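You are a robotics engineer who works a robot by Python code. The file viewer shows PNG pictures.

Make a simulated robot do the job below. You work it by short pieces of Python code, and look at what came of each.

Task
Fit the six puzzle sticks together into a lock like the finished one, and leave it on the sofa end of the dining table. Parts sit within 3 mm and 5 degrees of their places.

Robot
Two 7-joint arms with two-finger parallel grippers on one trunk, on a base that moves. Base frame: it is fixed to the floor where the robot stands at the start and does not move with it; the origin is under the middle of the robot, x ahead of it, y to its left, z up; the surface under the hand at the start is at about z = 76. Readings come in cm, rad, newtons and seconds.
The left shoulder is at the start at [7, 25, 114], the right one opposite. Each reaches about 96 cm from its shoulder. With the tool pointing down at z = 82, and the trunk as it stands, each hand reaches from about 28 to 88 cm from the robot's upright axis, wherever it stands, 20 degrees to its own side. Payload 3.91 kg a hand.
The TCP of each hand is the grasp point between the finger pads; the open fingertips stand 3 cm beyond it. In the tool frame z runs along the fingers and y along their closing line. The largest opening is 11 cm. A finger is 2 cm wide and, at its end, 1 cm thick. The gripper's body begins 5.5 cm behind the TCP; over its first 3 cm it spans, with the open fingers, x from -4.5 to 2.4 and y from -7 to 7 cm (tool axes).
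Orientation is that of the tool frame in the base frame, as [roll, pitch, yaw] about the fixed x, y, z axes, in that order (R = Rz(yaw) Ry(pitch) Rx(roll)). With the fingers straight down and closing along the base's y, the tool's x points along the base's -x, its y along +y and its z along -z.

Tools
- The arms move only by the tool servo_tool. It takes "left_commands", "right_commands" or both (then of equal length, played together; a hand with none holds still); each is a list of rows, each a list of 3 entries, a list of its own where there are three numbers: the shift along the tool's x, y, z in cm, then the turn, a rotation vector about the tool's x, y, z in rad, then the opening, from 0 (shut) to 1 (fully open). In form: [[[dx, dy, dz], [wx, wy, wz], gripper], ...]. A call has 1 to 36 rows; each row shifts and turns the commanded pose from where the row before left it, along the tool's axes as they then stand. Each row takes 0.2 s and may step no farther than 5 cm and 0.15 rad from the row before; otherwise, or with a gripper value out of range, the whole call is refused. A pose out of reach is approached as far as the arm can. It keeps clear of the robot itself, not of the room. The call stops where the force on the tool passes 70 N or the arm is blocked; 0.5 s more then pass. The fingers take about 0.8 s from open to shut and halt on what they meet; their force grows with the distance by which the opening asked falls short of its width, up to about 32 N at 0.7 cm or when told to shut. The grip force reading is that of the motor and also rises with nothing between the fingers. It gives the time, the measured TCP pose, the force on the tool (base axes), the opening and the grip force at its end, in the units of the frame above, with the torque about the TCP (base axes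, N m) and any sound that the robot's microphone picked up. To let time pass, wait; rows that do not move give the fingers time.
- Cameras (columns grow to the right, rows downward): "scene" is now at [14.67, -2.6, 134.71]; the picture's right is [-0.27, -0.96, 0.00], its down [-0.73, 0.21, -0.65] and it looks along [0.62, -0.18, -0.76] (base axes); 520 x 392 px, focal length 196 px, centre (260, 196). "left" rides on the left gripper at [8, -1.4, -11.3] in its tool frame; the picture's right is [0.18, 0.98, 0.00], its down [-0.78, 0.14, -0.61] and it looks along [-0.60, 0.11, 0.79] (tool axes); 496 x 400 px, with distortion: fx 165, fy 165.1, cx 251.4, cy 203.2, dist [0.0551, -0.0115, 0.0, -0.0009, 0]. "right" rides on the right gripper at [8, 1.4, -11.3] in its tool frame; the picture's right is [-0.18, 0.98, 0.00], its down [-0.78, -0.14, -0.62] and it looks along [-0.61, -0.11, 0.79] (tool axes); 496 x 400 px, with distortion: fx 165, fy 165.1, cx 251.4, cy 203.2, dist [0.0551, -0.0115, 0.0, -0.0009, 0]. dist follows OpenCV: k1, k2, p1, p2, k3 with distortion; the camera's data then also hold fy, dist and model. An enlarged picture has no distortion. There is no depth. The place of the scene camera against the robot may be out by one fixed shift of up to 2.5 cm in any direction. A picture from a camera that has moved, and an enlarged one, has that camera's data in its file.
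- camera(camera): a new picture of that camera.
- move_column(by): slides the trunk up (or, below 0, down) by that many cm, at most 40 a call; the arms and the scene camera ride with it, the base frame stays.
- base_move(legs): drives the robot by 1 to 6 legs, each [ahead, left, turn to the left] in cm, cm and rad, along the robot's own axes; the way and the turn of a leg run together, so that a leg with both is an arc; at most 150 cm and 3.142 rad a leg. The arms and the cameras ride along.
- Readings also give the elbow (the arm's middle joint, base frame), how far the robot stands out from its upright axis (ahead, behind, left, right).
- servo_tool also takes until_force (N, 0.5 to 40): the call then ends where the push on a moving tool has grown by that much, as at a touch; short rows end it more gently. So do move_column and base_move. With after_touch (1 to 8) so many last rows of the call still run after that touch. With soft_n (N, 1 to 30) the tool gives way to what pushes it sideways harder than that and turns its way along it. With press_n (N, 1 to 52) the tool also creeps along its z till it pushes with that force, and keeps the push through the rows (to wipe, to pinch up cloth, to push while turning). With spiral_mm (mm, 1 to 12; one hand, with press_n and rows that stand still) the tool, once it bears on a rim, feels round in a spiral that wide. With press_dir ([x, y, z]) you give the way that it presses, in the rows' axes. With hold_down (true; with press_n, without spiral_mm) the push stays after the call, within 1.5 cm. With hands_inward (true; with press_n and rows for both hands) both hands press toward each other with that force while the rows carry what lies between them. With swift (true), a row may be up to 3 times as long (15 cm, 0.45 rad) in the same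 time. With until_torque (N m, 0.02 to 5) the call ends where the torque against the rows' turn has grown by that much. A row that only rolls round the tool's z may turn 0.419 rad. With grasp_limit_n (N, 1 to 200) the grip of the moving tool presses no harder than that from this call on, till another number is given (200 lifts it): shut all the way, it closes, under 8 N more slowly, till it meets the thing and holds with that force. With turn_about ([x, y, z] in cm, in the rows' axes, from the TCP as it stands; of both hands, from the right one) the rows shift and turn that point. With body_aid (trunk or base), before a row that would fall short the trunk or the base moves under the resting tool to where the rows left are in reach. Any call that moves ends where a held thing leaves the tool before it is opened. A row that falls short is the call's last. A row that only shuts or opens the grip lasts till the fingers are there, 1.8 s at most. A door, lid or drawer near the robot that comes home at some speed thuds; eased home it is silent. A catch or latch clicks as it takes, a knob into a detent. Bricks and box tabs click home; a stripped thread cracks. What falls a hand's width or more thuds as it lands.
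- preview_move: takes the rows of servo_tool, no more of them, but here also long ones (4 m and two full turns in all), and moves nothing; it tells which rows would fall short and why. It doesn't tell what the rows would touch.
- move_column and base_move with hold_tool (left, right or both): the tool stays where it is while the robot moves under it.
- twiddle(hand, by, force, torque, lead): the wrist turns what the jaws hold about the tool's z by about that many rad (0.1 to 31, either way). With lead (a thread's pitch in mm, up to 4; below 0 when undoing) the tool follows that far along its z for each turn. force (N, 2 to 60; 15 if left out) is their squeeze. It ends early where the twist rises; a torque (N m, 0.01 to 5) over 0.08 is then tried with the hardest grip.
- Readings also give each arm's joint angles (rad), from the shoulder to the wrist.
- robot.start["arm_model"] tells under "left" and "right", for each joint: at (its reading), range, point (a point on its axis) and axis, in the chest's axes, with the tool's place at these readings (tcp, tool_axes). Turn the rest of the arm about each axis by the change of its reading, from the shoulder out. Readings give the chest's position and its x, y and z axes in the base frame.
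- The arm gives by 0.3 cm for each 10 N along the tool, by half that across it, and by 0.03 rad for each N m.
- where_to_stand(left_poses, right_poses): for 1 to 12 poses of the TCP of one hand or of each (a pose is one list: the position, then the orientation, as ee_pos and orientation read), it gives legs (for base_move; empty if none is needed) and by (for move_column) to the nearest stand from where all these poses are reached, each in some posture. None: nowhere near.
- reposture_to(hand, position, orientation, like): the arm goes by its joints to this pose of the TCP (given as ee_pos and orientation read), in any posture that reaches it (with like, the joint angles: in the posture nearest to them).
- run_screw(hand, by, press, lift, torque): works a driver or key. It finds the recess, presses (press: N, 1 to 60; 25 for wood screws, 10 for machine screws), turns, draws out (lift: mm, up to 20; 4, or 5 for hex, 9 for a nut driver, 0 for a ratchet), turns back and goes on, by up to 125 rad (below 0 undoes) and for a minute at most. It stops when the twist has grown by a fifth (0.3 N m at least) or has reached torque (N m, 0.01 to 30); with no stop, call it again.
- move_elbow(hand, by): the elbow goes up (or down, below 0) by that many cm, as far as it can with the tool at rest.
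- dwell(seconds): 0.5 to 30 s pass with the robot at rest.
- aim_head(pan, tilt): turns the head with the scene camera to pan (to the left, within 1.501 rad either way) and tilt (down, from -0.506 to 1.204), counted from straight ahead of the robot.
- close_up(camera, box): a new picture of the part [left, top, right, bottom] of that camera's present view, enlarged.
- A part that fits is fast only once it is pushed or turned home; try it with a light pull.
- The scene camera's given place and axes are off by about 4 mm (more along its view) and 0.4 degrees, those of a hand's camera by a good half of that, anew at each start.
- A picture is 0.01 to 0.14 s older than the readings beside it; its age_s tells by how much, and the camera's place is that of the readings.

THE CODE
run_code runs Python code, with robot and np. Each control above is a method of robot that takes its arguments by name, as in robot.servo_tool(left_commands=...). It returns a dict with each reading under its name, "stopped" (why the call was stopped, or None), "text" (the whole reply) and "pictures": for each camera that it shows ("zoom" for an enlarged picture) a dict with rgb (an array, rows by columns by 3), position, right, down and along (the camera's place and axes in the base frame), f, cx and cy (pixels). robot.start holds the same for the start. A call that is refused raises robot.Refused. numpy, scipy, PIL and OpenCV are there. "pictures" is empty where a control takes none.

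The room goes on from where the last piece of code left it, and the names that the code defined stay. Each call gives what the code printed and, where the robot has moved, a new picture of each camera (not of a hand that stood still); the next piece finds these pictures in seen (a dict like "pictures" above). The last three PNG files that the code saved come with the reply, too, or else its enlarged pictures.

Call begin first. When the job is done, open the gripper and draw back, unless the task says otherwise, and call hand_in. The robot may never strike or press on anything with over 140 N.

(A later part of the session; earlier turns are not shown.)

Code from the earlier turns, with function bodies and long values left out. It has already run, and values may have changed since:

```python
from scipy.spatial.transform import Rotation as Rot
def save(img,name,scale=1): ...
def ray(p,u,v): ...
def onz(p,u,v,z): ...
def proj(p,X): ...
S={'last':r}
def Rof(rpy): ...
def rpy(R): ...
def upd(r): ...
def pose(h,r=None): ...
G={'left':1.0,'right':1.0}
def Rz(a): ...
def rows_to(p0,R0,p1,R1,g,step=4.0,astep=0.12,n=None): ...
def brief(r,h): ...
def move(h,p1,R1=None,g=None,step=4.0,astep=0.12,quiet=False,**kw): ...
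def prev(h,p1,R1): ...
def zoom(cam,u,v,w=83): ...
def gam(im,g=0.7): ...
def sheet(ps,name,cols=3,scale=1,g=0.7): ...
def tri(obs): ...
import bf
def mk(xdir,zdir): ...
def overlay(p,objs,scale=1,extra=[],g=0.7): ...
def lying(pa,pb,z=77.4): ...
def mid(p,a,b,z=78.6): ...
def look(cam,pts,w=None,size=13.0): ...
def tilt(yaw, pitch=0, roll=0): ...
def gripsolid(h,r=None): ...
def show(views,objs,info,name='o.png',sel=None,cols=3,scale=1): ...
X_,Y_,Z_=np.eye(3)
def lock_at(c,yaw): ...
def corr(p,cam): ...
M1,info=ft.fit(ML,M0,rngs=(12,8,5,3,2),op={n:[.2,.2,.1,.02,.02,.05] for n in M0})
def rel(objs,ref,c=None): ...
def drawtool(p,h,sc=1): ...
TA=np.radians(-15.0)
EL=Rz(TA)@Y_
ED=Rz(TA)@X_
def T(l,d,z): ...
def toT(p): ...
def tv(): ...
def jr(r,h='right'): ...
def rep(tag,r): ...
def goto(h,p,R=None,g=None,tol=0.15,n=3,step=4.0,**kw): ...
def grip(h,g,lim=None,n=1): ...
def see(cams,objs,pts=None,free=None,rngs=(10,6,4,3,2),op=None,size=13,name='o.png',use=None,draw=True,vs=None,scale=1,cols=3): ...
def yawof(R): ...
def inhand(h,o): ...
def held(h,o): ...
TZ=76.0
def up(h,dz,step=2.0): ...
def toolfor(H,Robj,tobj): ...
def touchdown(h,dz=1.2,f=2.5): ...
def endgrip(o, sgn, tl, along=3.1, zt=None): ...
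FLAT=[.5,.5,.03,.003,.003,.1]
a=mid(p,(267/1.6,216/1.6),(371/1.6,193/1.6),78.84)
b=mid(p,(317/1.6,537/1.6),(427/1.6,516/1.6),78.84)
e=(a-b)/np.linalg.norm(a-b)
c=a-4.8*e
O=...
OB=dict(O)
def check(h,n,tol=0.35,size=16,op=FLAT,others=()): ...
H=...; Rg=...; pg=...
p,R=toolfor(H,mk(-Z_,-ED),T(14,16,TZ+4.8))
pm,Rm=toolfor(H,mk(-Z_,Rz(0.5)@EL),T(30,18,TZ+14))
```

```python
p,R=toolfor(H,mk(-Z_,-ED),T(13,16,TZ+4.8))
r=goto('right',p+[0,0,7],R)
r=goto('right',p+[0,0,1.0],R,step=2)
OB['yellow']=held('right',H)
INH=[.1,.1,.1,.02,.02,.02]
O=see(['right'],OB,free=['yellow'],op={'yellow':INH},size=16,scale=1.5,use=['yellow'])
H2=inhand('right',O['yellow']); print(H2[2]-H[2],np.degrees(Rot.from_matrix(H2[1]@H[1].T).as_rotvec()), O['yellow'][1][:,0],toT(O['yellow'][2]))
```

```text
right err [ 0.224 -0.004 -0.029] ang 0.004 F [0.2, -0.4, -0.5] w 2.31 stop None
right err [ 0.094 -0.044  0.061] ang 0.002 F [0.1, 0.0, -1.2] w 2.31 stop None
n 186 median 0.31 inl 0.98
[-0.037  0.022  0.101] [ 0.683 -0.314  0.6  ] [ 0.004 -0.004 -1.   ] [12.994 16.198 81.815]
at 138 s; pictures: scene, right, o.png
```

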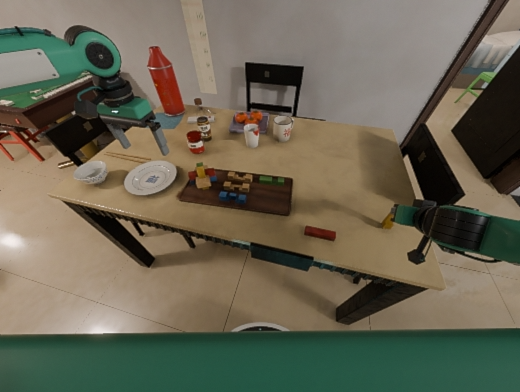

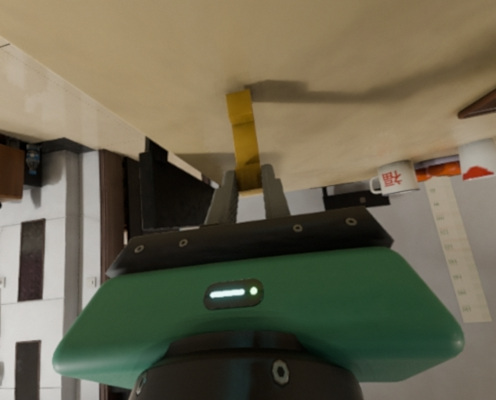

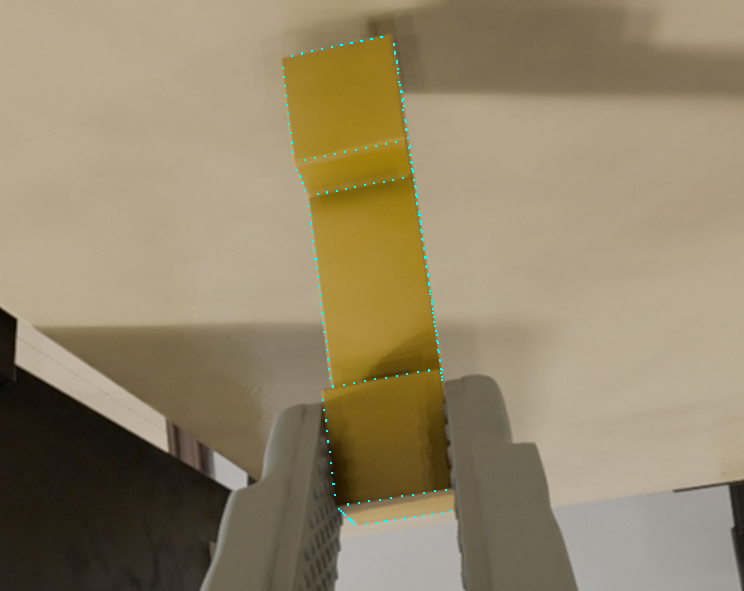

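```python
r=touchdown('right',1.4,2.0)
print(toT(held('right',H2)[2]))
OB['yellow']=held('right',H2)
grip('right',0.45)
p,R=pose('right'); move('right',p-4*R[:,2]+[0,0,1],R,step=1.5)
k,Ro,t=OB['yellow']; t=t.copy(); t[2]=TZ+4.8; OB['yellow']=(k,mk(-Z_,Ro[:,2]),t)
check('right','yellow'); print(toT(OB['yellow'][2]))
```

```text
right t 142.0 pos [45.89, -41.34, 86.21] rpy [-3.138, 0.788, 2.881] F [-0.3, 0.3, 0.3] M [-0.02, -0.02, 0.01] w 2.31 gf 18.8 stop stopped in row 18 (right hand): the force on the tool changed by as much as was asked; the commanded pose now lies on the row's line, as far along as the tool got
[13.115 16.031 80.835]
right t 142.5 pos [45.88, -41.36, 86.22] rpy [-3.138, 0.788, 2.881] F [-0.5, 0.5, -0.5] M [0.03, 0.0, -0.04] w 4.97 gf 0.0 stop None
right t 143.9 pos [43.09, -40.86, 89.84] rpy [-3.135, 0.788, 2.88] F [0.2, -0.1, 0.1] M [0.01, 0.0, -0.02] w 4.97 gf 0.1 stop None
n 163 median 0.32 inl 0.98
check yellow [ 0.137 -0.168  0.002] 0.98 163
[12.988 16.207 80.802]
at 144 s; pictures: scene, right, o.png
```

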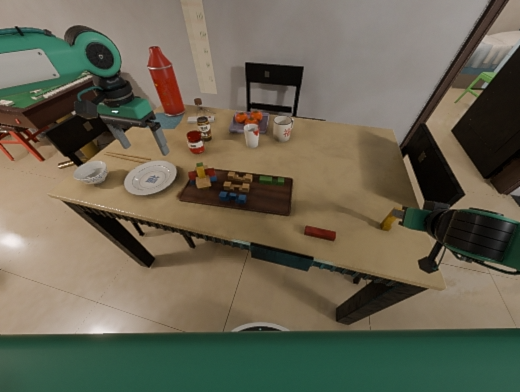

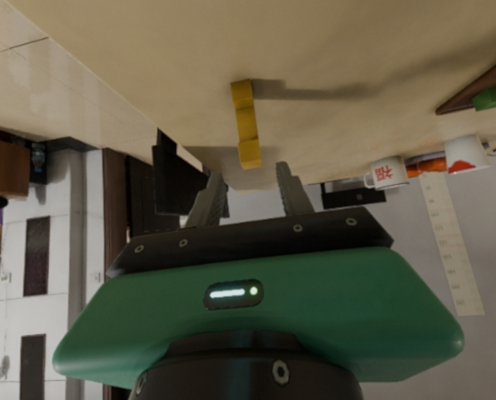

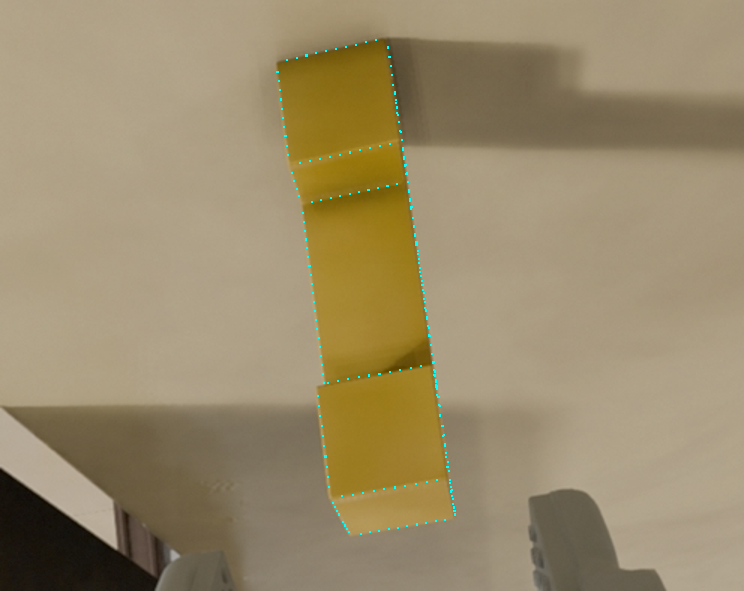

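```python
def gboxes(h,w):
    w=w/2; s=1.4 if h=='right' else -1.4
    return np.array([([-1.0,w,-5.5],[1.0,w+1.0,3.0]),([-1.0,-w-1.0,-5.5],[1.0,-w,3.0]),
       ([-1.1,w,-5.5],[1.1,w+1.6,1.0]),([-1.1,-w-1.6,-5.5],[1.1,-w,1.0]),([-2.4,-max(6.2,w+1.6),-10],[2.4,max(6.2,w+1.6),-5.5]),([-4.5,-2.5,-11],[0,2.5,-6]),
       ([-3.6,-3.6,-16],[3.6,3.6,-10]),([-5,-5,-24],[5,5,-15]),([6.3,s-1.8,-14.5],[10.5,s+1.8,-10.3]),([0,s-1,-14],[8,s+1,-11.5])],float)
def opts(o):
    k,R,t=o; return bf.samples(k,sp=0.3)[0]@R.T+t
def clear(h,p,R,w,objs):
    B=gboxes(h,w); out={}
    for n,o in objs.items():
        X=(opts(o)-p)@R; d=np.maximum(np.maximum(B[None,:,0]-X[:,None],X[:,None]-B[None,:,1]),0); out[n]=round(float(np.linalg.norm(d,axis=2).min()),2)
    C=np.array([[b[i][0],b[j][1],b[k][2]] for b in B for i in(0,1) for j in(0,1) for k in(0,1)])@R.T+p
    out['table_f']=round(float(C[:32,2].min()-TZ),2); out['table_b']=round(float(C[32:,2].min()-TZ),2)
    return {k:v for k,v in out.items() if v<5}
MODEL={'m_'+n:o for n,o in M1.items()}
def lenggrip(o,tl,yaw_near,beyond=0.2):
    k,R,t=o; y=yawof(R)+np.pi/2; y=yaw_near+((y-yaw_near+np.pi/2)%np.pi-np.pi/2)
    Rg=tilt(y,tl); return t+(beyond-3)*Rg[:,2],Rg
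pg,Rg=lenggrip(OB['w1'],np.radians(38),TA)
print(clear('right',pg,Rg,10.7,{**OB,**MODEL}))
up('right',8)
prev('right',pg+[0,0,10],Rg)
goto('right',pg+[0,0,12],Rg,g=0.97); goto('right',pg+[0,0,3.5],Rg)
check('right','w1',size=20)
```

```text
{'w1': 0.55, 'w2': 3.05, 'green': 3.65, 'blue': 1.58, 'm_yellow': 3.93, 'm_blue': 1.82, 'm_wL': 4.12, 'm_wR': 1.88, 'm_red': 2.41, 'table_f': 0.9}
right t 144.4 pos [43.03, -40.81, 90.09] rpy [-3.135, 0.788, 2.882] F [0.2, 0.2, -0.2] M [-0.01, -0.02, 0.02] w 4.97 gf 0.0 stop None
every row is in reach
right err [-0.06  -0.033  0.054] ang 0.006 F [-0.1, -0.1, 0.7] w 10.66 stop None
right err [ 0.06  -0.023 -0.046] ang 0.008 F [0.1, 1.3, 1.0] w 10.66 stop None
n 215 median 0.34 inl 0.98
check w1 [-0.056 -0.031  0.001] 0.98 215
at 151 s; pictures: scene, right, o.png
```

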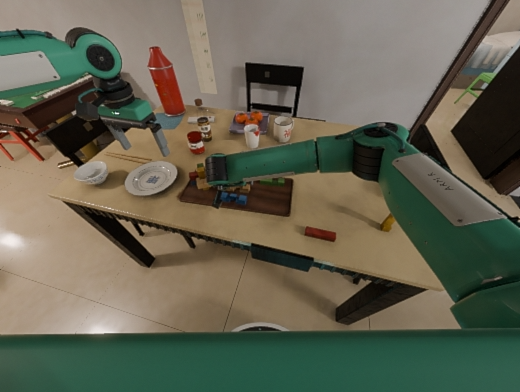

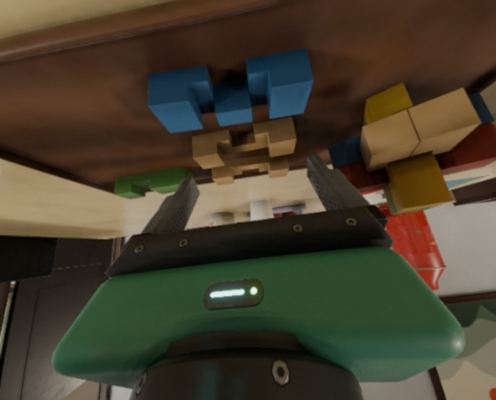

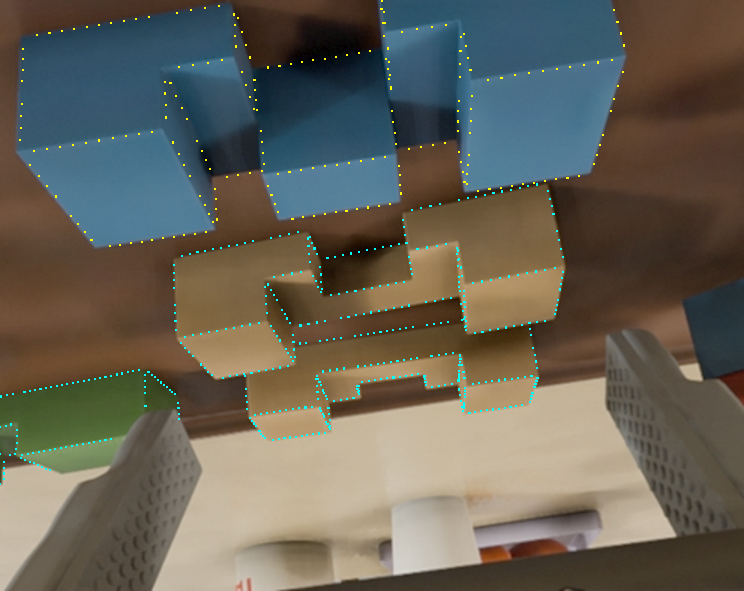

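```python
_move=move
def move(h,p1,R1=None,g=None,step=4.0,astep=0.12,quiet=False,**kw):
    r=_move(h,p1,R1,g,step,astep,quiet,**kw)
    e=np.linalg.norm(pose(h)[0]-np.array(p1))
    if e>1.2 and not (r['stopped'] and 'until_force' in kw):
        print(r['text']); raise RuntimeError('fell short by %.1f'%e)
    return r
pg,Rg=lenggrip(OB['w1'],np.radians(38),TA)
r=move('right',pg+[0,0,0.05],Rg,step=1.0,until_force=5)
if not r['stopped'] and check('right','w1',size=20):
    print(pose('right')[0]-pg)
    grip('right',0.0,lim=20,n=2)
    check('right','w1',tol=0.6,size=20); H=inhand('right',OB['w1']); print(H)
```

```text
right t 153.2 pos [64.39, 9.0, 80.05] rpy [3.138, 0.665, 2.984] F [0.3, -0.9, 0.1] M [0.01, 0.01, 0.0] w 10.66 gf 0.2 stop None
n 177 median 0.3 inl 0.97
check w1 [-0.035 -0.02   0.025] 0.97 177
[-0.034  0.137  0.173]
right t 154.2 pos [64.43, 8.98, 80.03] rpy [3.141, 0.657, 2.988] F [0.8, 0.9, 0.7] M [0.03, -0.02, 0.01] w 9.56 gf 17.8 stop None
n 182 median 0.21 inl 0.98
check w1 [ 0.099  0.109 -0.006] 0.98 182
('wood', array([[ 0.004,  0.794, -0.608],
       [ 1.   , -0.007, -0.002],
       [-0.006, -0.608, -0.794]]), array([ 0.017, -0.016,  2.944]))
at 154 s; pictures: scene, right, o.png
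```

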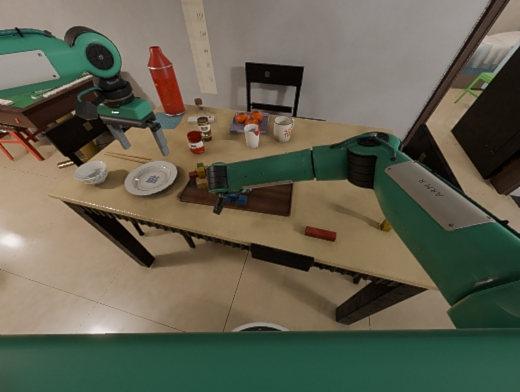

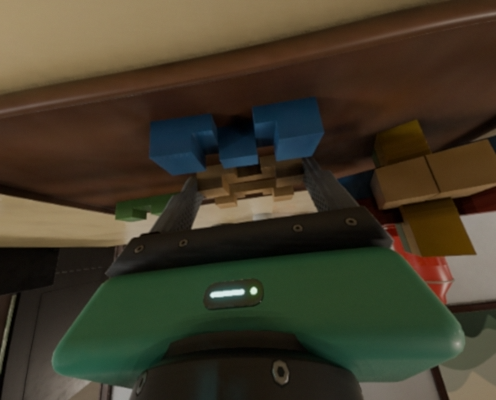

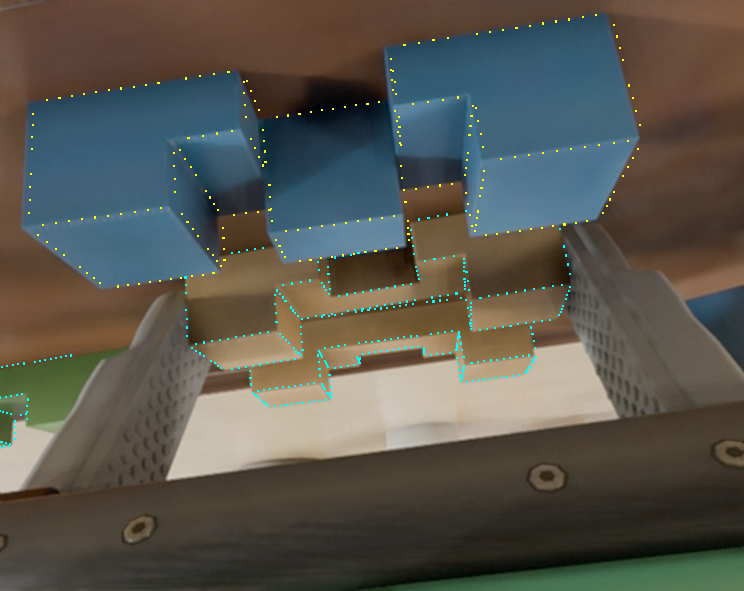

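```python
up('right',10)
p,R=toolfor(H,mk(EL,ED),T(34,14,TZ+1.18))
print(clear('right',p,R,10.7,{n:OB[n] for n in OB if n!='w1'}))
pr=prev('right',p+[0,0,9],R)
if 'every row is in reach' in pr['text']:
    goto('right',p+[0,0,9],R); goto('right',p+[0,0,0.8],R,step=2)
    OB['w1']=held('right',H)
    O=see(['right'],OB,free=['w1'],op={'w1':INH},size=18,scale=1.5,use=['w1'])
    H2=inhand('right',O['w1']); print(H2[2]-H[2],np.degrees(Rot.from_matrix(H2[1]@H[1].T).as_rotvec()), O['w1'][1][:,1],toT(O['w1'][2]))
```

```text
right t 155.6 pos [64.37, 9.1, 89.97] rpy [-3.139, 0.654, 2.989] F [-0.1, -0.3, -0.2] M [0.0, 0.01, 0.0] w 9.56 gf 17.3 stop None
{'red': 4.37, 'table_f': 0.29, 'table_b': 3.01}
every row is in reach
right err [-0.039  0.098  0.025] ang 0.003 F [-0.6, 0.2, 0.2] w 9.56 stop None
right err [ 0.001 -0.072 -0.075] ang 0.006 F [-0.3, 0.0, 0.2] w 9.56 stop None
n 211 median 0.31 inl 0.97
[0.015 0.081 0.016] [0.077 0.385 0.25 ] [ 0.003 -0.001  1.   ] [34.017 14.004 77.897]
at 162 s; pictures: scene, right, o.png
```

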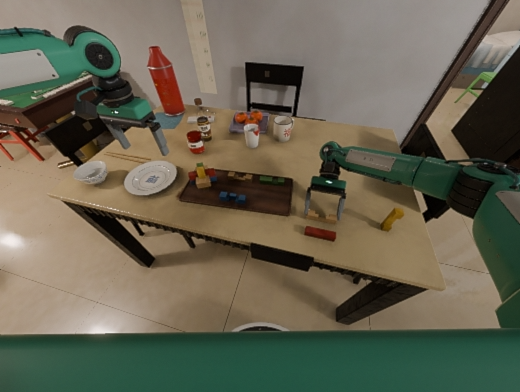

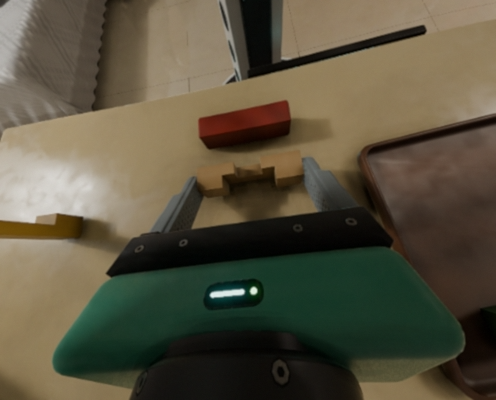

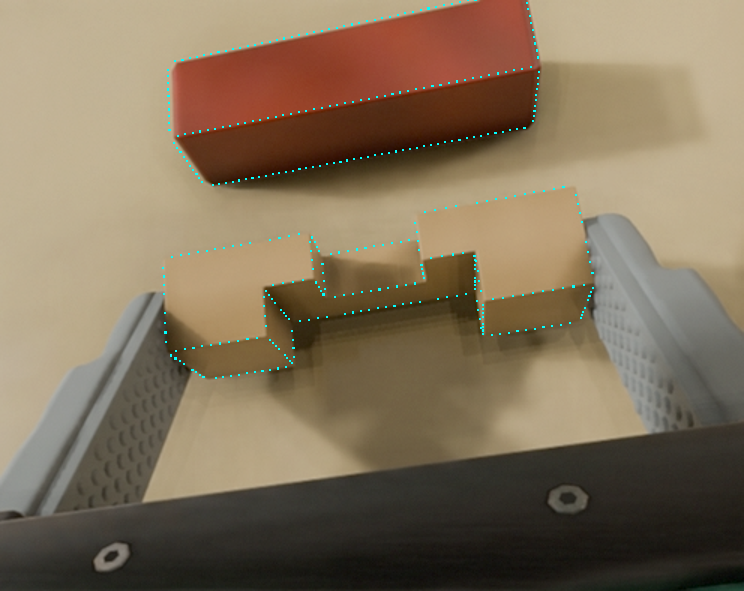

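```python
def flat(o,z):
    k,R,t=o; i=np.argmax(abs(R[2])); a=R[:,i]*np.sign(R[2,i]); rv=np.cross(a,Z_); t=t.copy(); t[2]=z
    return (k,Rot.from_rotvec(rv).as_matrix()@R,t)
touchdown('right',1.2,2.0); OB['w1']=flat(held('right',H2),TZ+1.18)
grip('right',1.0); up('right',5); check('right','w1',size=18)
up('right',8)
pg,Rg=lenggrip(OB['w2'],0,TA,beyond=0.6)
print(clear('right',pg,Rg,10.7,{**OB,**MODEL}))
pr=prev('right',pg+[0,0,12],Rg)
if 'every row is in reach' in pr['text']:
    goto('right',pg+[0,0,12],Rg,g=0.97); goto('right',pg+[0,0,3.2],Rg)
    check('right','w2',size=20)
```

```text
right t 164.8 pos [53.82, -21.95, 78.89] rpy [-3.139, -0.914, 2.879] F [0.3, -0.1, -0.6] M [0.0, -0.02, 0.02] w 9.56 gf 18.1 stop stopped in row 11 (right hand): the force on the tool changed by as much as was asked; the commanded pose now lies on the row's line, as far along as the tool got
right t 165.3 pos [53.82, -21.92, 78.91] rpy [-3.138, -0.916, 2.881] F [-0.1, -0.1, -0.5] M [0.04, -0.01, 0.02] w 10.98 gf 0.1 stop None
right t 166.5 pos [53.73, -21.72, 84.03] rpy [-3.138, -0.916, 2.881] F [-0.5, -0.1, 0.1] M [0.0, 0.0, -0.01] w 10.98 gf 0.0 stop None
n 209 median 0.39 inl 0.97
check w1 [-0.048 -0.1   -0.004] 0.97 209
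right t 168.5 pos [53.88, -21.38, 91.83] rpy [-3.138, -0.916, 2.881] F [0.7, 0.7, 0.0] M [0.01, 0.03, -0.04] w 10.98 gf 0.1 stop None
{'w2': 0.55, 'green': 1.22, 'm_blue': 2.59, 'm_wR': 4.96, 'm_red': 2.58, 'table_f': 1.06}
every row is in reach
right err [ 0.012 -0.076 -0.154] ang 0.008 F [-0.3, -0.6, 0.4] w 10.7 stop None
right err [-0.028 -0.036  0.106] ang 0.006 F [0.1, 0.0, -0.1] w 10.7 stop None
n 207 median 0.12 inl 0.96
check w2 [ 0.076 -0.087  0.004] 0.96 207
at 174 s; pictures: scene, right, o.png
```

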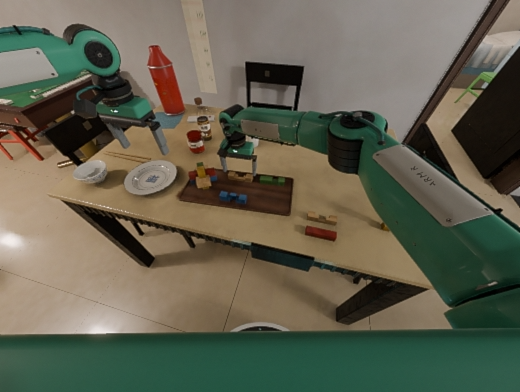

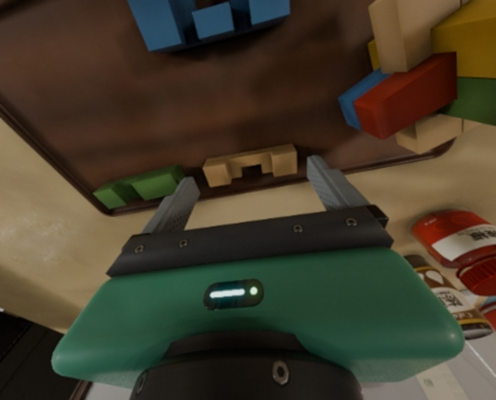

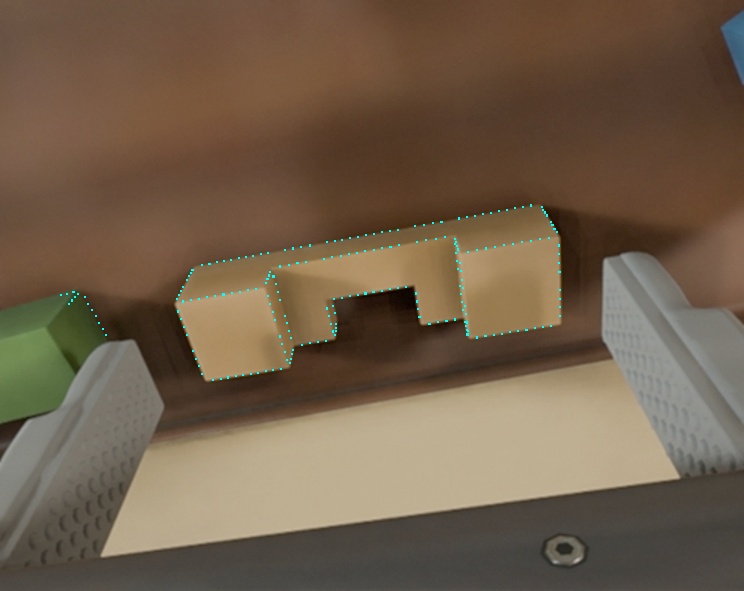

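```python
pg,Rg=lenggrip(OB['w2'],0,TA,beyond=0.6)
r=move('right',pg,Rg,step=1.0,until_force=5)
if not r['stopped'] and check('right','w2',size=20):
    grip('right',0.0,lim=20,n=2)
    check('right','w2',tol=0.6,size=20); H=inhand('right',OB['w2']); print(H)
    assert 9.4<S['last']['right_grip_width']<9.7
    up('right',10)
    p,R=toolfor(H,mk(-EL,Z_),T(33,23,TZ+1.18))
    goto('right',p+[0,0,10],R); goto('right',p+[0,0,0.7],R,step=2)
    touchdown('right',1.2,2.0); OB['w2']=flat(held('right',H),TZ+1.18)
    grip('right',1.0); up('right',5); check('right','w2',size=18)
    pg,Rg=lenggrip(OB['w2'],np.radians(-51),TA,beyond=0.1)
    print(clear('right',pg,Rg,11,OB)); prev('right',pg+[0,0,3.5],Rg)
```

```text
right t 175.8 pos [71.67, 7.64, 79.95] rpy [-3.138, 0.005, 2.921] F [0.0, 0.1, -0.6] M [-0.02, -0.01, -0.02] w 10.7 gf 0.0 stop None
n 197 median 0.15 inl 0.96
check w2 [-0.126  0.041  0.009] 0.96 197
right t 176.8 pos [71.7, 7.63, 80.0] rpy [-3.141, -0.001, 2.922] F [-1.2, 0.5, 0.2] M [0.02, -0.05, 0.0] w 9.57 gf 18.9 stop None
n 198 median 0.15 inl 0.95
check w2 [ 0.145 -0.037  0.002] 0.95 198
('wood', array([[ 0.001, -1.   ,  0.011],
       [-1.   , -0.001, -0.003],
       [ 0.003, -0.011, -1.   ]]), array([ 0.035, -0.137,  2.321]))
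right t 178.2 pos [71.37, 7.83, 89.69] rpy [-3.141, -0.001, 2.924] F [0.7, -0.4, 0.0] M [0.01, 0.01, 0.0] w 9.57 gf 18.4 stop None
right err [-0.013 -0.086 -0.08 ] ang 0.005 F [0.0, -0.2, -0.4] w 9.57 stop None
right err [-0.063  0.094  0.15 ] ang 0.002 F [0.2, 0.2, -0.2] w 9.57 stop None
right t 188.3 pos [60.03, -24.25, 79.51] rpy [-3.139, -0.01, 2.88] F [0.1, -0.1, 0.1] M [0.03, -0.02, -0.01] w 9.57 gf 18.9 stop stopped in row 13 (right hand): the force on the tool changed by as much as was asked; the commanded pose now lies on the row's line, as far along as the tool got
right t 188.8 pos [60.02, -24.23, 79.52] rpy [-3.139, -0.01, 2.88] F [-0.2, 0.4, -0.8] M [0.02, 0.02, 0.0] w 10.96 gf 0.0 stop None
right t 190.0 pos [59.78, -24.33, 84.36] rpy [-3.139, -0.01, 2.88] F [0.7, 0.2, 0.2] M [-0.02, 0.0, 0.02] w 10.96 gf 0.1 stop None
n 202 median 0.29 inl 0.89
check w2 [-0.222  0.225 -0.017] 0.89 202
{'w2': 0.7, 'table_f': 0.32, 'table_b': 3.27}
every row is in reach
at 190 s; pictures: scene, right, o.png
```

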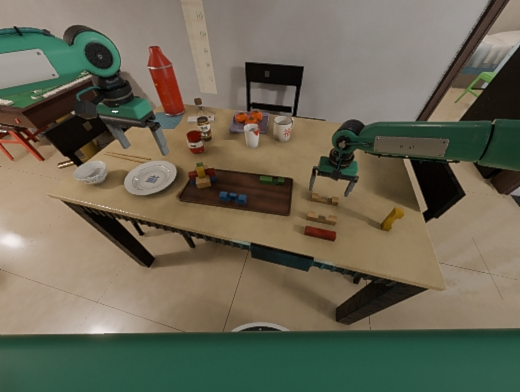

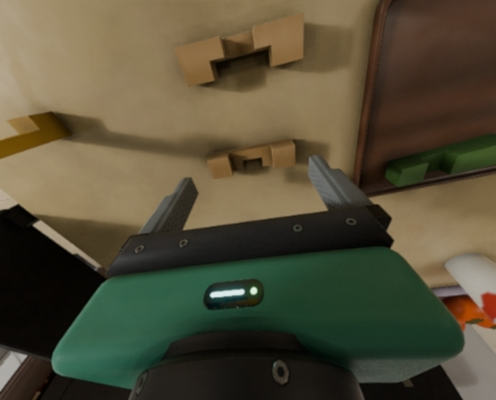

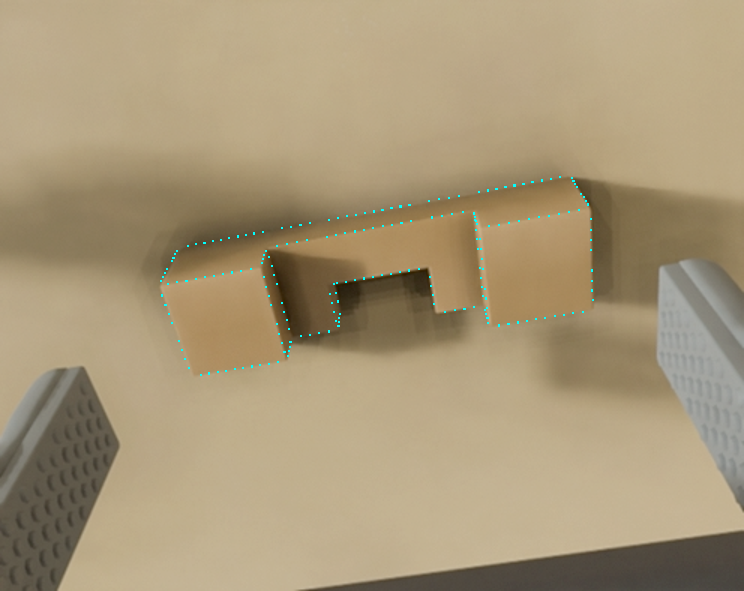

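```python
goto('right',pg+[0,0,3.5],Rg)
assert check('right','w2',size=20,tol=0.6)
pg,Rg=lenggrip(OB['w2'],np.radians(-51),TA,beyond=0.1)
r=move('right',pg,Rg,step=1.0,until_force=5)
assert not r['stopped'] and check('right','w2',size=20,tol=0.5)
grip('right',0.0,lim=20,n=2)
check('right','w2',tol=0.6,size=20); H=inhand('right',OB['w2']); print(H)
assert 9.4<S['last']['right_grip_width']<9.7
up('right',7)
p,R=toolfor(H,mk(-EL,-ED),T(32,41,TZ+1.18)); print(R[:,2],clear('right',p,R,11,{n:OB[n] for n in OB if n!='w2'}))
pr=prev('right',p+[0,0,6],R); assert 'every row is in reach' in pr['text']
goto('right',p+[0,0,6],R); goto('right',p+[0,0,0.7],R,step=2)
touchdown('right',1.2,2.0); OB['w2']=flat(held('right',H),TZ+1.18)
grip('right',1.0); up('right',5); check('right','w2',size=18,tol=0.6)
```

```text
right err [-0.07   0.068  0.022] ang 0.007 F [0.2, 0.7, 0.6] w 10.96 stop None
n 216 median 0.22 inl 0.98
check w2 [-0.039 -0.146  0.001] 0.98 216
right t 195.5 pos [62.11, -24.93, 78.87] rpy [3.13, -0.888, 2.885] F [0.0, -0.5, -0.1] M [0.01, 0.01, 0.01] w 10.96 gf 0.1 stop None
n 213 median 0.34 inl 0.97
check w2 [ 0.085 -0.004 -0.007] 0.97 213
right t 196.7 pos [62.12, -24.92, 78.9] rpy [3.134, -0.892, 2.884] F [-0.1, 0.2, -0.6] M [0.02, 0.01, 0.01] w 9.54 gf 18.4 stop None
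n 214 median 0.35 inl 0.94
check w2 [-0.106  0.099 -0.005] 0.94 214
('wood', array([[ 0.006, -0.628,  0.778],
       [-1.   , -0.004,  0.004],
       [ 0.   , -0.778, -0.628]]), array([0.253, 0.045, 3.096]))
right t 198.0 pos [62.12, -24.9, 86.03] rpy [3.134, -0.892, 2.884] F [-1.3, 0.2, -0.2] M [0.05, -0.01, 0.0] w 9.54 gf 18.7 stop None
[ 0.606 -0.163 -0.778] {'table_f': 0.76}
every row is in reach
right err [-0.107  0.071  0.001] ang 0.006 F [-0.4, -0.4, 0.0] w 9.54 stop None
right err [ 0.163 -0.189  0.001] ang 0.007 F [-1.4, -0.1, 0.6] w 9.54 stop None
right t 208.9 pos [75.43, -29.64, 79.62] rpy [-3.139, 0.675, 2.892] F [0.1, -0.6, 1.0] M [0.03, -0.01, 0.0] w 9.54 gf 18.8 stop stopped in row 15 (right hand): the force on the tool changed by as much as was asked; the commanded pose now lies on the row's line, as far along as the tool got
right t 209.4 pos [75.42, -29.62, 79.61] rpy [-3.137, 0.674, 2.89] F [0.4, 0.1, 0.7] M [0.02, 0.02, -0.01] w 11.0 gf 0.1 stop None
right t 210.5 pos [75.45, -29.79, 84.31] rpy [-3.137, 0.674, 2.89] F [-0.8, 0.9, -1.0] M [0.02, 0.02, -0.01] w 11.0 gf 0.1 stop None
n 214 median 0.37 inl 0.98
check w2 [ 0.108 -0.215  0.   ] 0.98 214
at 210 s; pictures: scene, right, o.png
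```

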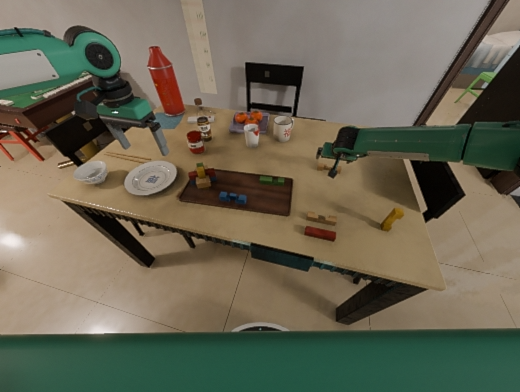

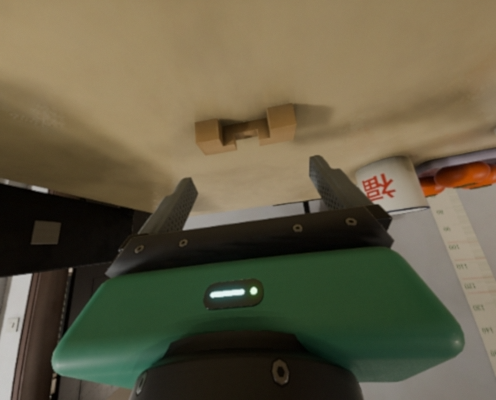

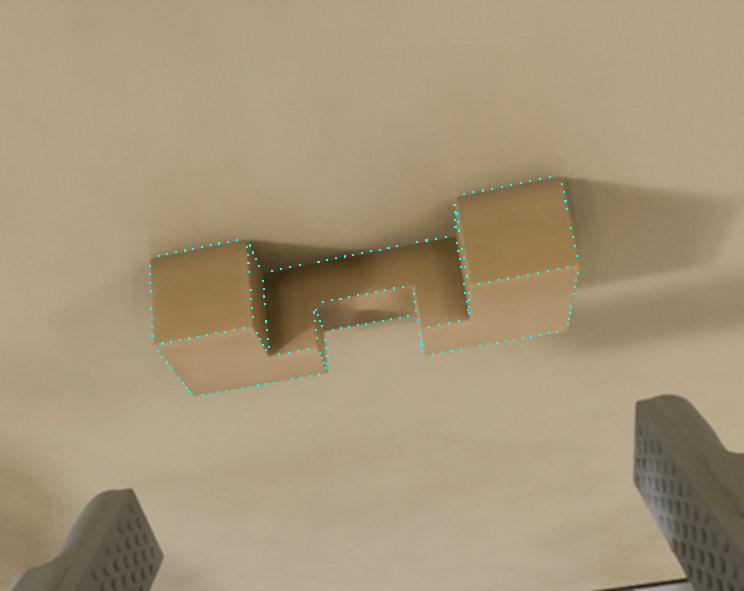

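```python
up('right',10)
goto('right',T(20,30,100),tilt(TA))
tl=np.radians(55)
pg,Rg=endgrip(OB['blue'],-1,tl,along=3.2)
print(clear('left',pg,Rg,4.9,{**OB,**MODEL}))
pr=prev('left',pg+[0,0,10],Rg)
print(S['last']['text'])
```

```text
right t 212.1 pos [75.52, -29.84, 94.46] rpy [-3.137, 0.674, 2.89] F [0.6, 0.5, -0.4] M [-0.01, -0.04, 0.02] w 11.0 gf 0.1 stop None
right err [-0.024  0.106 -0.06 ] ang 0.007 F [-0.4, 0.5, 0.1] w 11.0 stop None
{'green': 4.52, 'blue': 1.27, 'table_f': 0.8, 'table_b': 3.09}
every row is in reach
time: 213.7
left_ee_pos: [57.91, 30.14, 104.27]
left_orientation: [-3.137, 0.0, 2.872]
left_ft_force: [0.4, 0.2, -0.7]
left_moment: [-0.01, 0.0, 0.0]
left_grip_width: 11.02
left_gripper_force: 0.1
left_joint angles: [1.997, 0.922, -1.874, 1.772, 1.829, -1.557, 0.541]
left_elbow: [30.49, 55.69, 123.15]
right_ee_pos: [63.33, -38.74, 99.94]
right_orientation: [3.135, 0.003, 2.878]
right_ft_force: [-0.4, 0.5, 0.1]
right_moment: [0.02, 0.01, -0.01]
right_grip_width: 11.0
right_gripper_force: 0.1
right_joint angles: [1.922, 0.955, -1.925, 1.548, -1.368, 1.503, -2.327]
right_elbow: [30.36, -56.7, 120.89]
right joints allow a turn about the tool's z of: [5.411, -0.698]
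trunk travel left (down, up): [-56.8, 37.2]
robot x, y, heading: [-0.11, 0.16, 0.003]
stands out: [68.7, 29.0, 63.8, 64.6]
chest position: [0.34, 0.05, 113.09]
chest axes: [[1.0, 0.0001, -0.0038], [-0.0001, 1.0, 0.0003], [0.0038, -0.0003, 1.0]]
head pan, tilt: [0.0, 0.86]
at 214 s; pictures: scene, right
```

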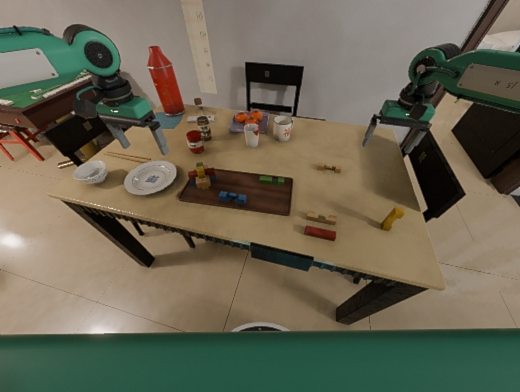

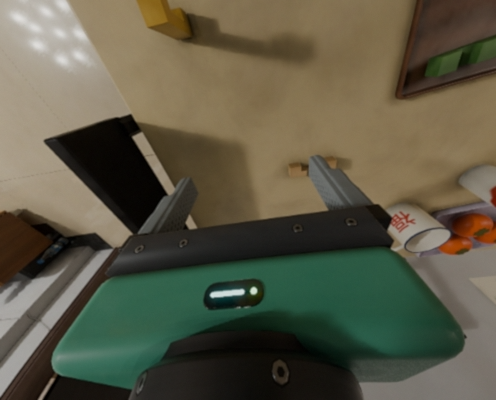

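```python
pg,Rg=endgrip(OB['green'],-1,np.pi/4)
print(clear('right',pg,Rg,4.9,{**OB,**MODEL}))
pr=prev('right',pg+[0,0,10],Rg); assert 'every row is in reach' in pr['text']
goto('right',pg+[0,0,10],Rg,g=0.45); goto('right',pg+[0,0,3.0],Rg)
assert check('right','green',tol=0.5)
pg,Rg=endgrip(OB['green'],-1,np.pi/4)
r=move('right',pg+[0,0,0.12],Rg,step=1.0,until_force=5)
assert not r['stopped'] and check('right','green',tol=0.5)
grip('right',0.0,lim=20,n=2)
check('right','green',tol=0.6); H=inhand('right',OB['green']); print(H)
SITE=T(20,26,TZ+4.8)
p,R=toolfor(H,mk(-Z_,-ED),SITE+1.2*ED); print(clear('right',p,R,4.9,{n:OB[n] for n in OB if n!='green'}))
```

```text
{'green': 1.26, 'table_f': 0.78, 'table_b': 4.67}
every row is in reach
right err [0.065 0.099 0.075] ang 0.006 F [0.2, 0.7, 0.6] w 4.89 stop None
right err [ 0.015 -0.031 -0.025] ang 0.008 F [0.1, 0.8, 0.6] w 4.89 stop None
n 212 median 0.29 inl 0.94
check green [ 0.008  0.057 -0.006] 0.94 212
right t 221.3 pos [68.62, -10.25, 79.88] rpy [3.138, -0.782, 1.436] F [0.1, 0.3, 1.1] M [0.02, -0.03, -0.03] w 4.89 gf 0.1 stop stopped in row 3 (right hand): the force on the tool changed by as much as was asked; the commanded pose now lies on the row's line, as far along as the tool got
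Traceback (most recent call last):
  File "code39", line 9, in <module>
    assert not r['stopped'] and check('right','green',tol=0.5)
           ^^^^^^^^^^^^^^^^^^^^^^^^^^^^^^^^^^^^^^^^^^^^^^^^^^^
AssertionError
at 221 s; pictures: scene, right, o.png
```

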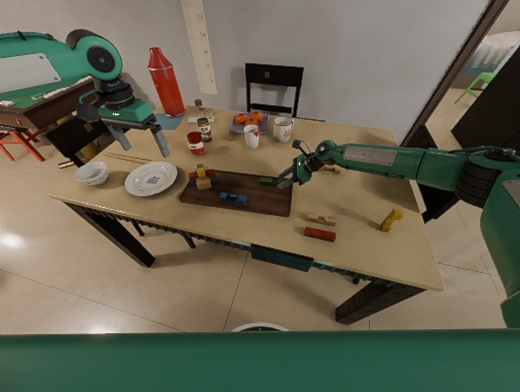

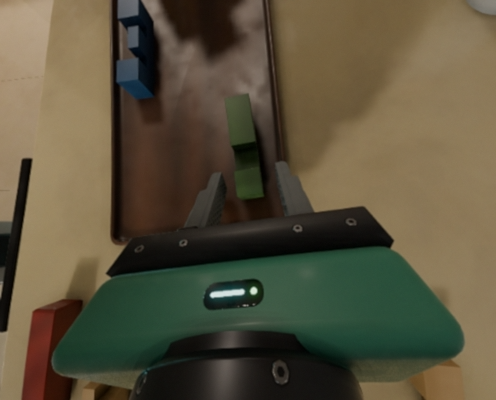

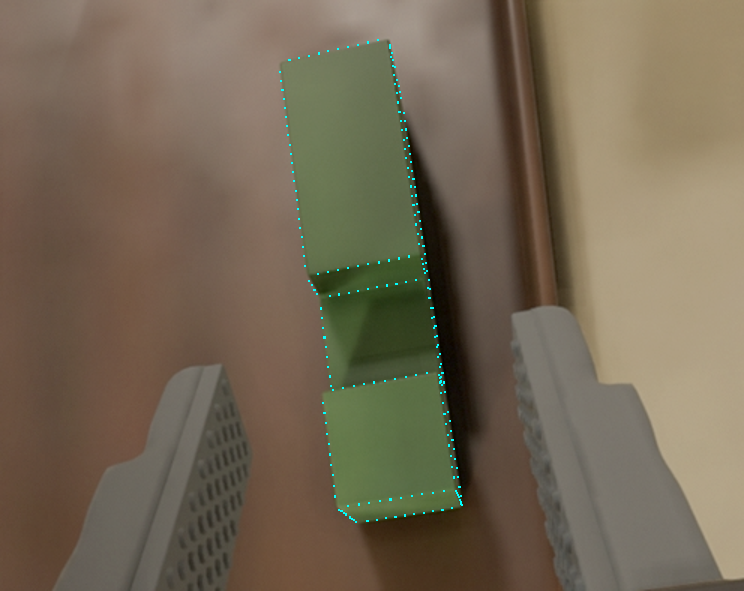

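```python
up('right',0.4); grip('right',0.3)
assert check('right','green',tol=0.5)
pg,Rg=endgrip(OB['green'],-1,np.pi/4)
r=move('right',pg+[0,0,0.2],Rg,step=0.3,until_force=4)
grip('right',0.0,lim=20,n=2)
check('right','green',tol=0.6); H=inhand('right',OB['green']); print(H)
SITE=T(20,26,TZ+4.8)
p,R=toolfor(H,mk(-Z_,-ED),SITE+1.2*ED); print(clear('right',p,R,4.9,{n:OB[n] for n in OB if n!='green'}))
```

```text
right t 221.7 pos [68.55, -10.1, 80.43] rpy [3.138, -0.782, 1.436] F [-0.2, -0.6, -0.2] M [0.05, 0.0, -0.03] w 4.89 gf 0.1 stop None
right t 222.5 pos [68.53, -10.11, 80.41] rpy [3.132, -0.782, 1.443] F [0.5, 0.3, 0.3] M [0.04, 0.0, -0.04] w 3.28 gf 0.0 stop None
n 211 median 0.35 inl 0.94
check green [ 0.009 -0.029  0.005] 0.94 211
right t 223.5 pos [68.72, -10.45, 79.65] rpy [-3.137, -0.787, 1.432] F [-0.4, -0.5, 1.0] M [0.02, 0.04, 0.01] w 3.28 gf 0.0 stop None
right t 224.5 pos [68.73, -10.46, 79.64] rpy [-3.133, -0.787, 1.432] F [-0.1, -0.6, -0.4] M [0.05, -0.02, -0.04] w 2.3 gf 18.5 stop None
n 192 median 0.4 inl 0.94
check green [ 0.145 -0.115 -0.007] 0.94 192
('green', array([[ 0.707, -0.011,  0.707],
       [-0.   , -1.   , -0.015],
       [ 0.707,  0.011, -0.707]]), array([2.25 , 0.03 , 5.078]))
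{'yellow': 3.34}
at 225 s; pictures: scene, right, o.png
```

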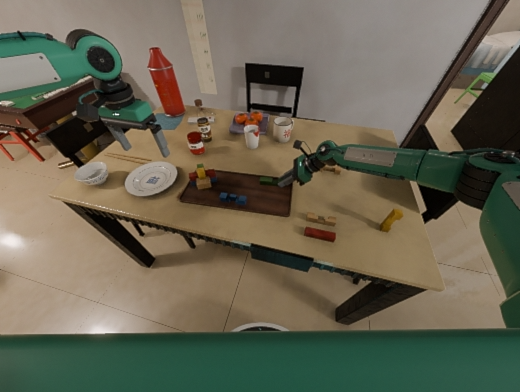

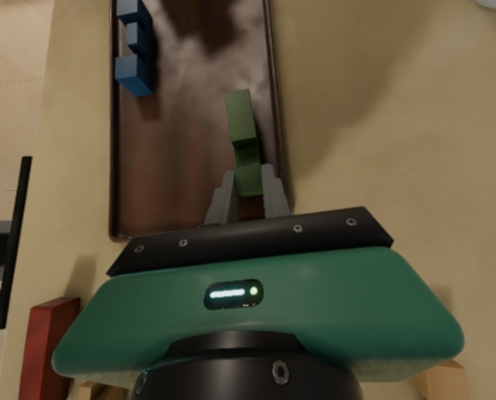

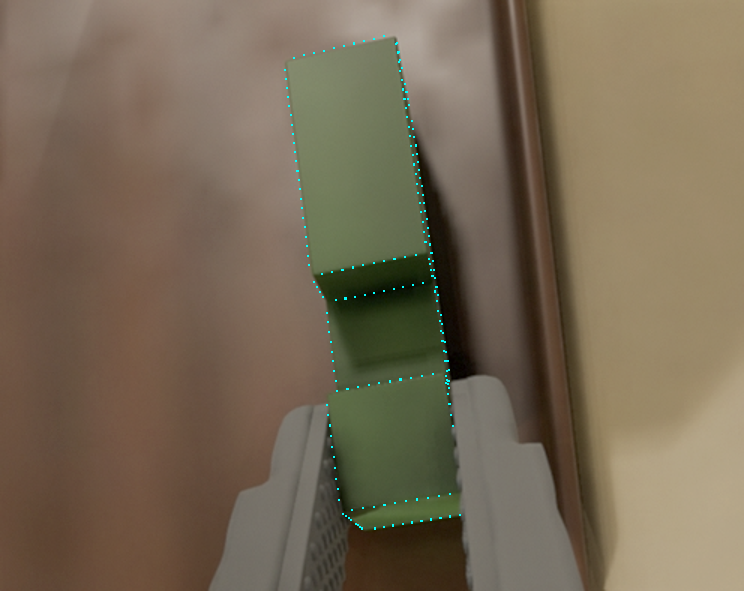

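```python
up('right',13)
pr=prev('right',p+[0,0,8],R); assert 'every row is in reach' in pr['text']
goto('right',p+[0,0,8],R); goto('right',p+[0,0,1.0],R,step=2)
OB['green']=held('right',H)
O=see(['right'],OB,free=['green'],op={'green':INH},size=16,scale=1.5,use=['green'])
H2=inhand('right',O['green']); print(H2[2]-H[2],np.degrees(Rot.from_matrix(H2[1]@H[1].T).as_rotvec()), O['green'][1][:,0],toT(O['green'][2]))
assert abs(O['green'][1][2,0])>0.9995
touchdown('right',1.5,2.0); OB['green']=flat(held('right',H2),TZ+4.8)
grip('right',0.45)
p,R=pose('right'); move('right',p-3*R[:,2]+[0,0,2],R,step=1.5)
check('right','green',tol=0.6); print(toT(OB['green'][2]))
```

```text
right t 226.5 pos [68.45, -10.46, 92.52] rpy [-3.133, -0.787, 1.432] F [0.5, -0.1, -1.3] M [0.01, 0.02, 0.02] w 2.3 gf 18.5 stop None
every row is in reach
right err [ 0.041 -0.015  0.008] ang 0.006 F [0.3, -0.6, 0.1] w 2.3 stop None
right err [0.011 0.035 0.098] ang 0.006 F [0.8, -0.5, -1.1] w 2.3 stop None
n 205 median 0.26 inl 0.99
[-0.044 -0.134  0.132] [ 1.273 -0.095  0.998] [ 0.005 -0.005 -1.   ] [19.909 27.35  81.846]
right t 237.0 pos [58.73, -37.61, 86.04] rpy [3.141, 0.79, 2.868] F [0.3, -0.9, 0.2] M [0.02, -0.02, 0.01] w 2.3 gf 18.9 stop stopped in row 16 (right hand): the force on the tool changed by as much as was asked; the commanded pose now lies on the row's line, as far along as the tool got
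right t 237.6 pos [58.75, -37.46, 86.0] rpy [3.141, 0.79, 2.868] F [0.2, 0.3, 0.5] M [-0.02, 0.03, 0.03] w 4.98 gf 0.1 stop None
right t 238.8 pos [56.75, -37.17, 90.22] rpy [3.139, 0.79, 2.868] F [0.0, -0.1, -0.4] M [0.01, 0.02, -0.02] w 4.98 gf 0.1 stop None
n 219 median 0.2 inl 1.0
check green [ 0.012  0.201 -0.013] 1.0 219
[20.068 27.32  80.787]
at 239 s; pictures: scene, right, o.png
```

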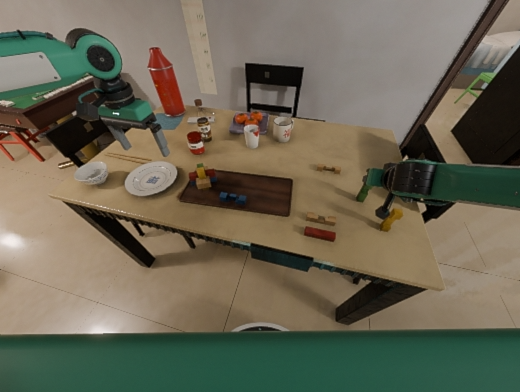

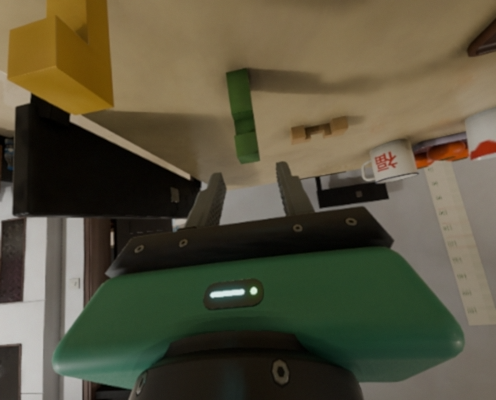

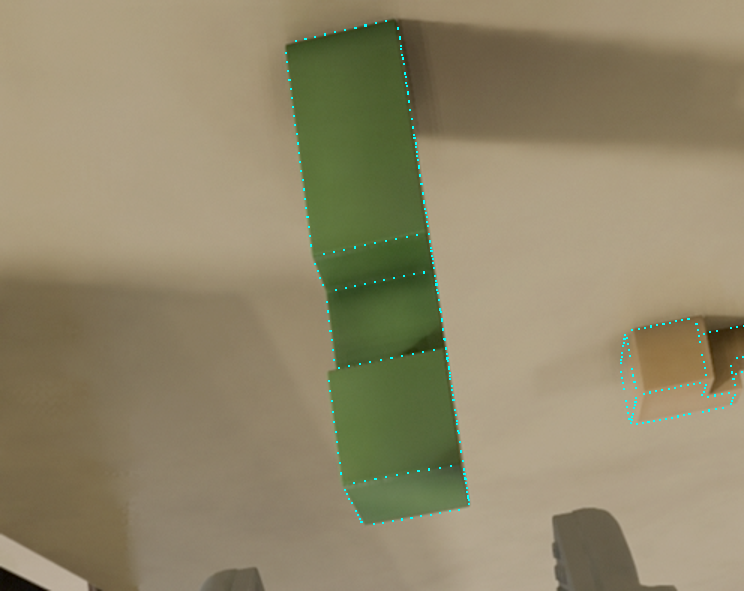

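```python
up('right',8); goto('right',T(14,32,102),tilt(TA))
def prevpath(h,poses):
    p0,R0=pose(h); rows=[]
    for p1,R1 in poses:
        rows+=rows_to(p0,R0,np.array(p1,float),R1,G[h],25,0.6); p0,R0=np.array(p1,float),R1
    r=robot.preview_move(**{h+'_commands':rows}); print(len(rows),r['text']); return 'every row is in reach' in r['text']
pg,Rg=endgrip(OB['blue'],-1,tl,along=3.2)
prevpath('left',[(pg+[0,0,14],Rg),(pg,Rg),(pg+[0,0,16],Rg),(T(55,15,98),tilt(TA,0)),(T(45,20,95),tilt(TA+np.pi/2,-tl))])
print(robot.where_to_stand(left_poses=[list(T(25.7,26,81.3))+rpy(tilt(TA+np.pi/2,-tl))],right_poses=[list(T(20,25,87))+rpy(tilt(TA)),list(T(32,41,80))+rpy(tilt(TA))])['text'])
```

```text
right t 240.1 pos [56.7, -37.18, 98.11] rpy [3.141, 0.79, 2.868] F [-0.2, 0.1, 0.2] M [-0.01, 0.04, 0.01] w 4.98 gf 0.1 stop None
right err [0.067 0.009 0.03 ] ang 0.006 F [0.0, -0.4, 0.4] w 4.98 stop None
11 every row is in reach
legs: [[15.0, -7.5, 0.0]]
by: 0.0
at 244 s; pictures: scene, right
```

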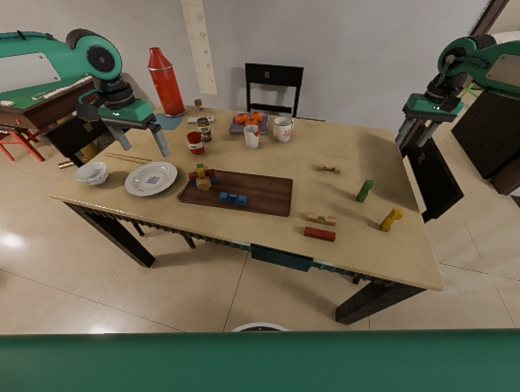

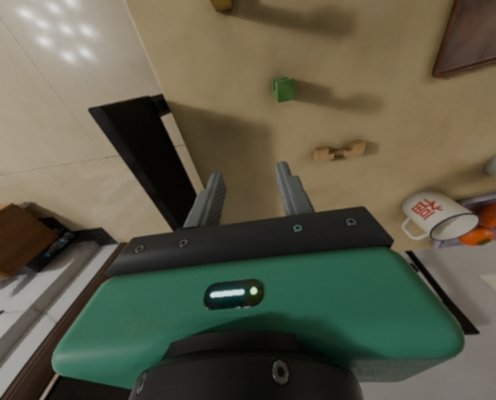

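```python
goto('left',pg+[0,0,16],Rg,g=0.4); goto('left',pg+[0,0,3.2],Rg)
print(check('left','blue',tol=0.6)); print(S['last']['left_joint angles'],S['last']['left_elbow'])
```

```text
left err [-0.104  0.008 -0.097] ang 0.003 F [0.0, 0.5, 0.3] w 4.41 stop None
left err [-0.034  0.048 -0.037] ang 0.006 F [0.3, 0.4, 0.3] w 4.41 stop None
n 230 median 0.34 inl 0.99
check blue [-0.066 -0.006  0.016] 0.99 230
True
[1.676, -0.168, -2.306, 1.304, 1.529, -1.775, -0.386] [45.88, 16.83, 116.57]
at 251 s; pictures: scene, left, o.png
```

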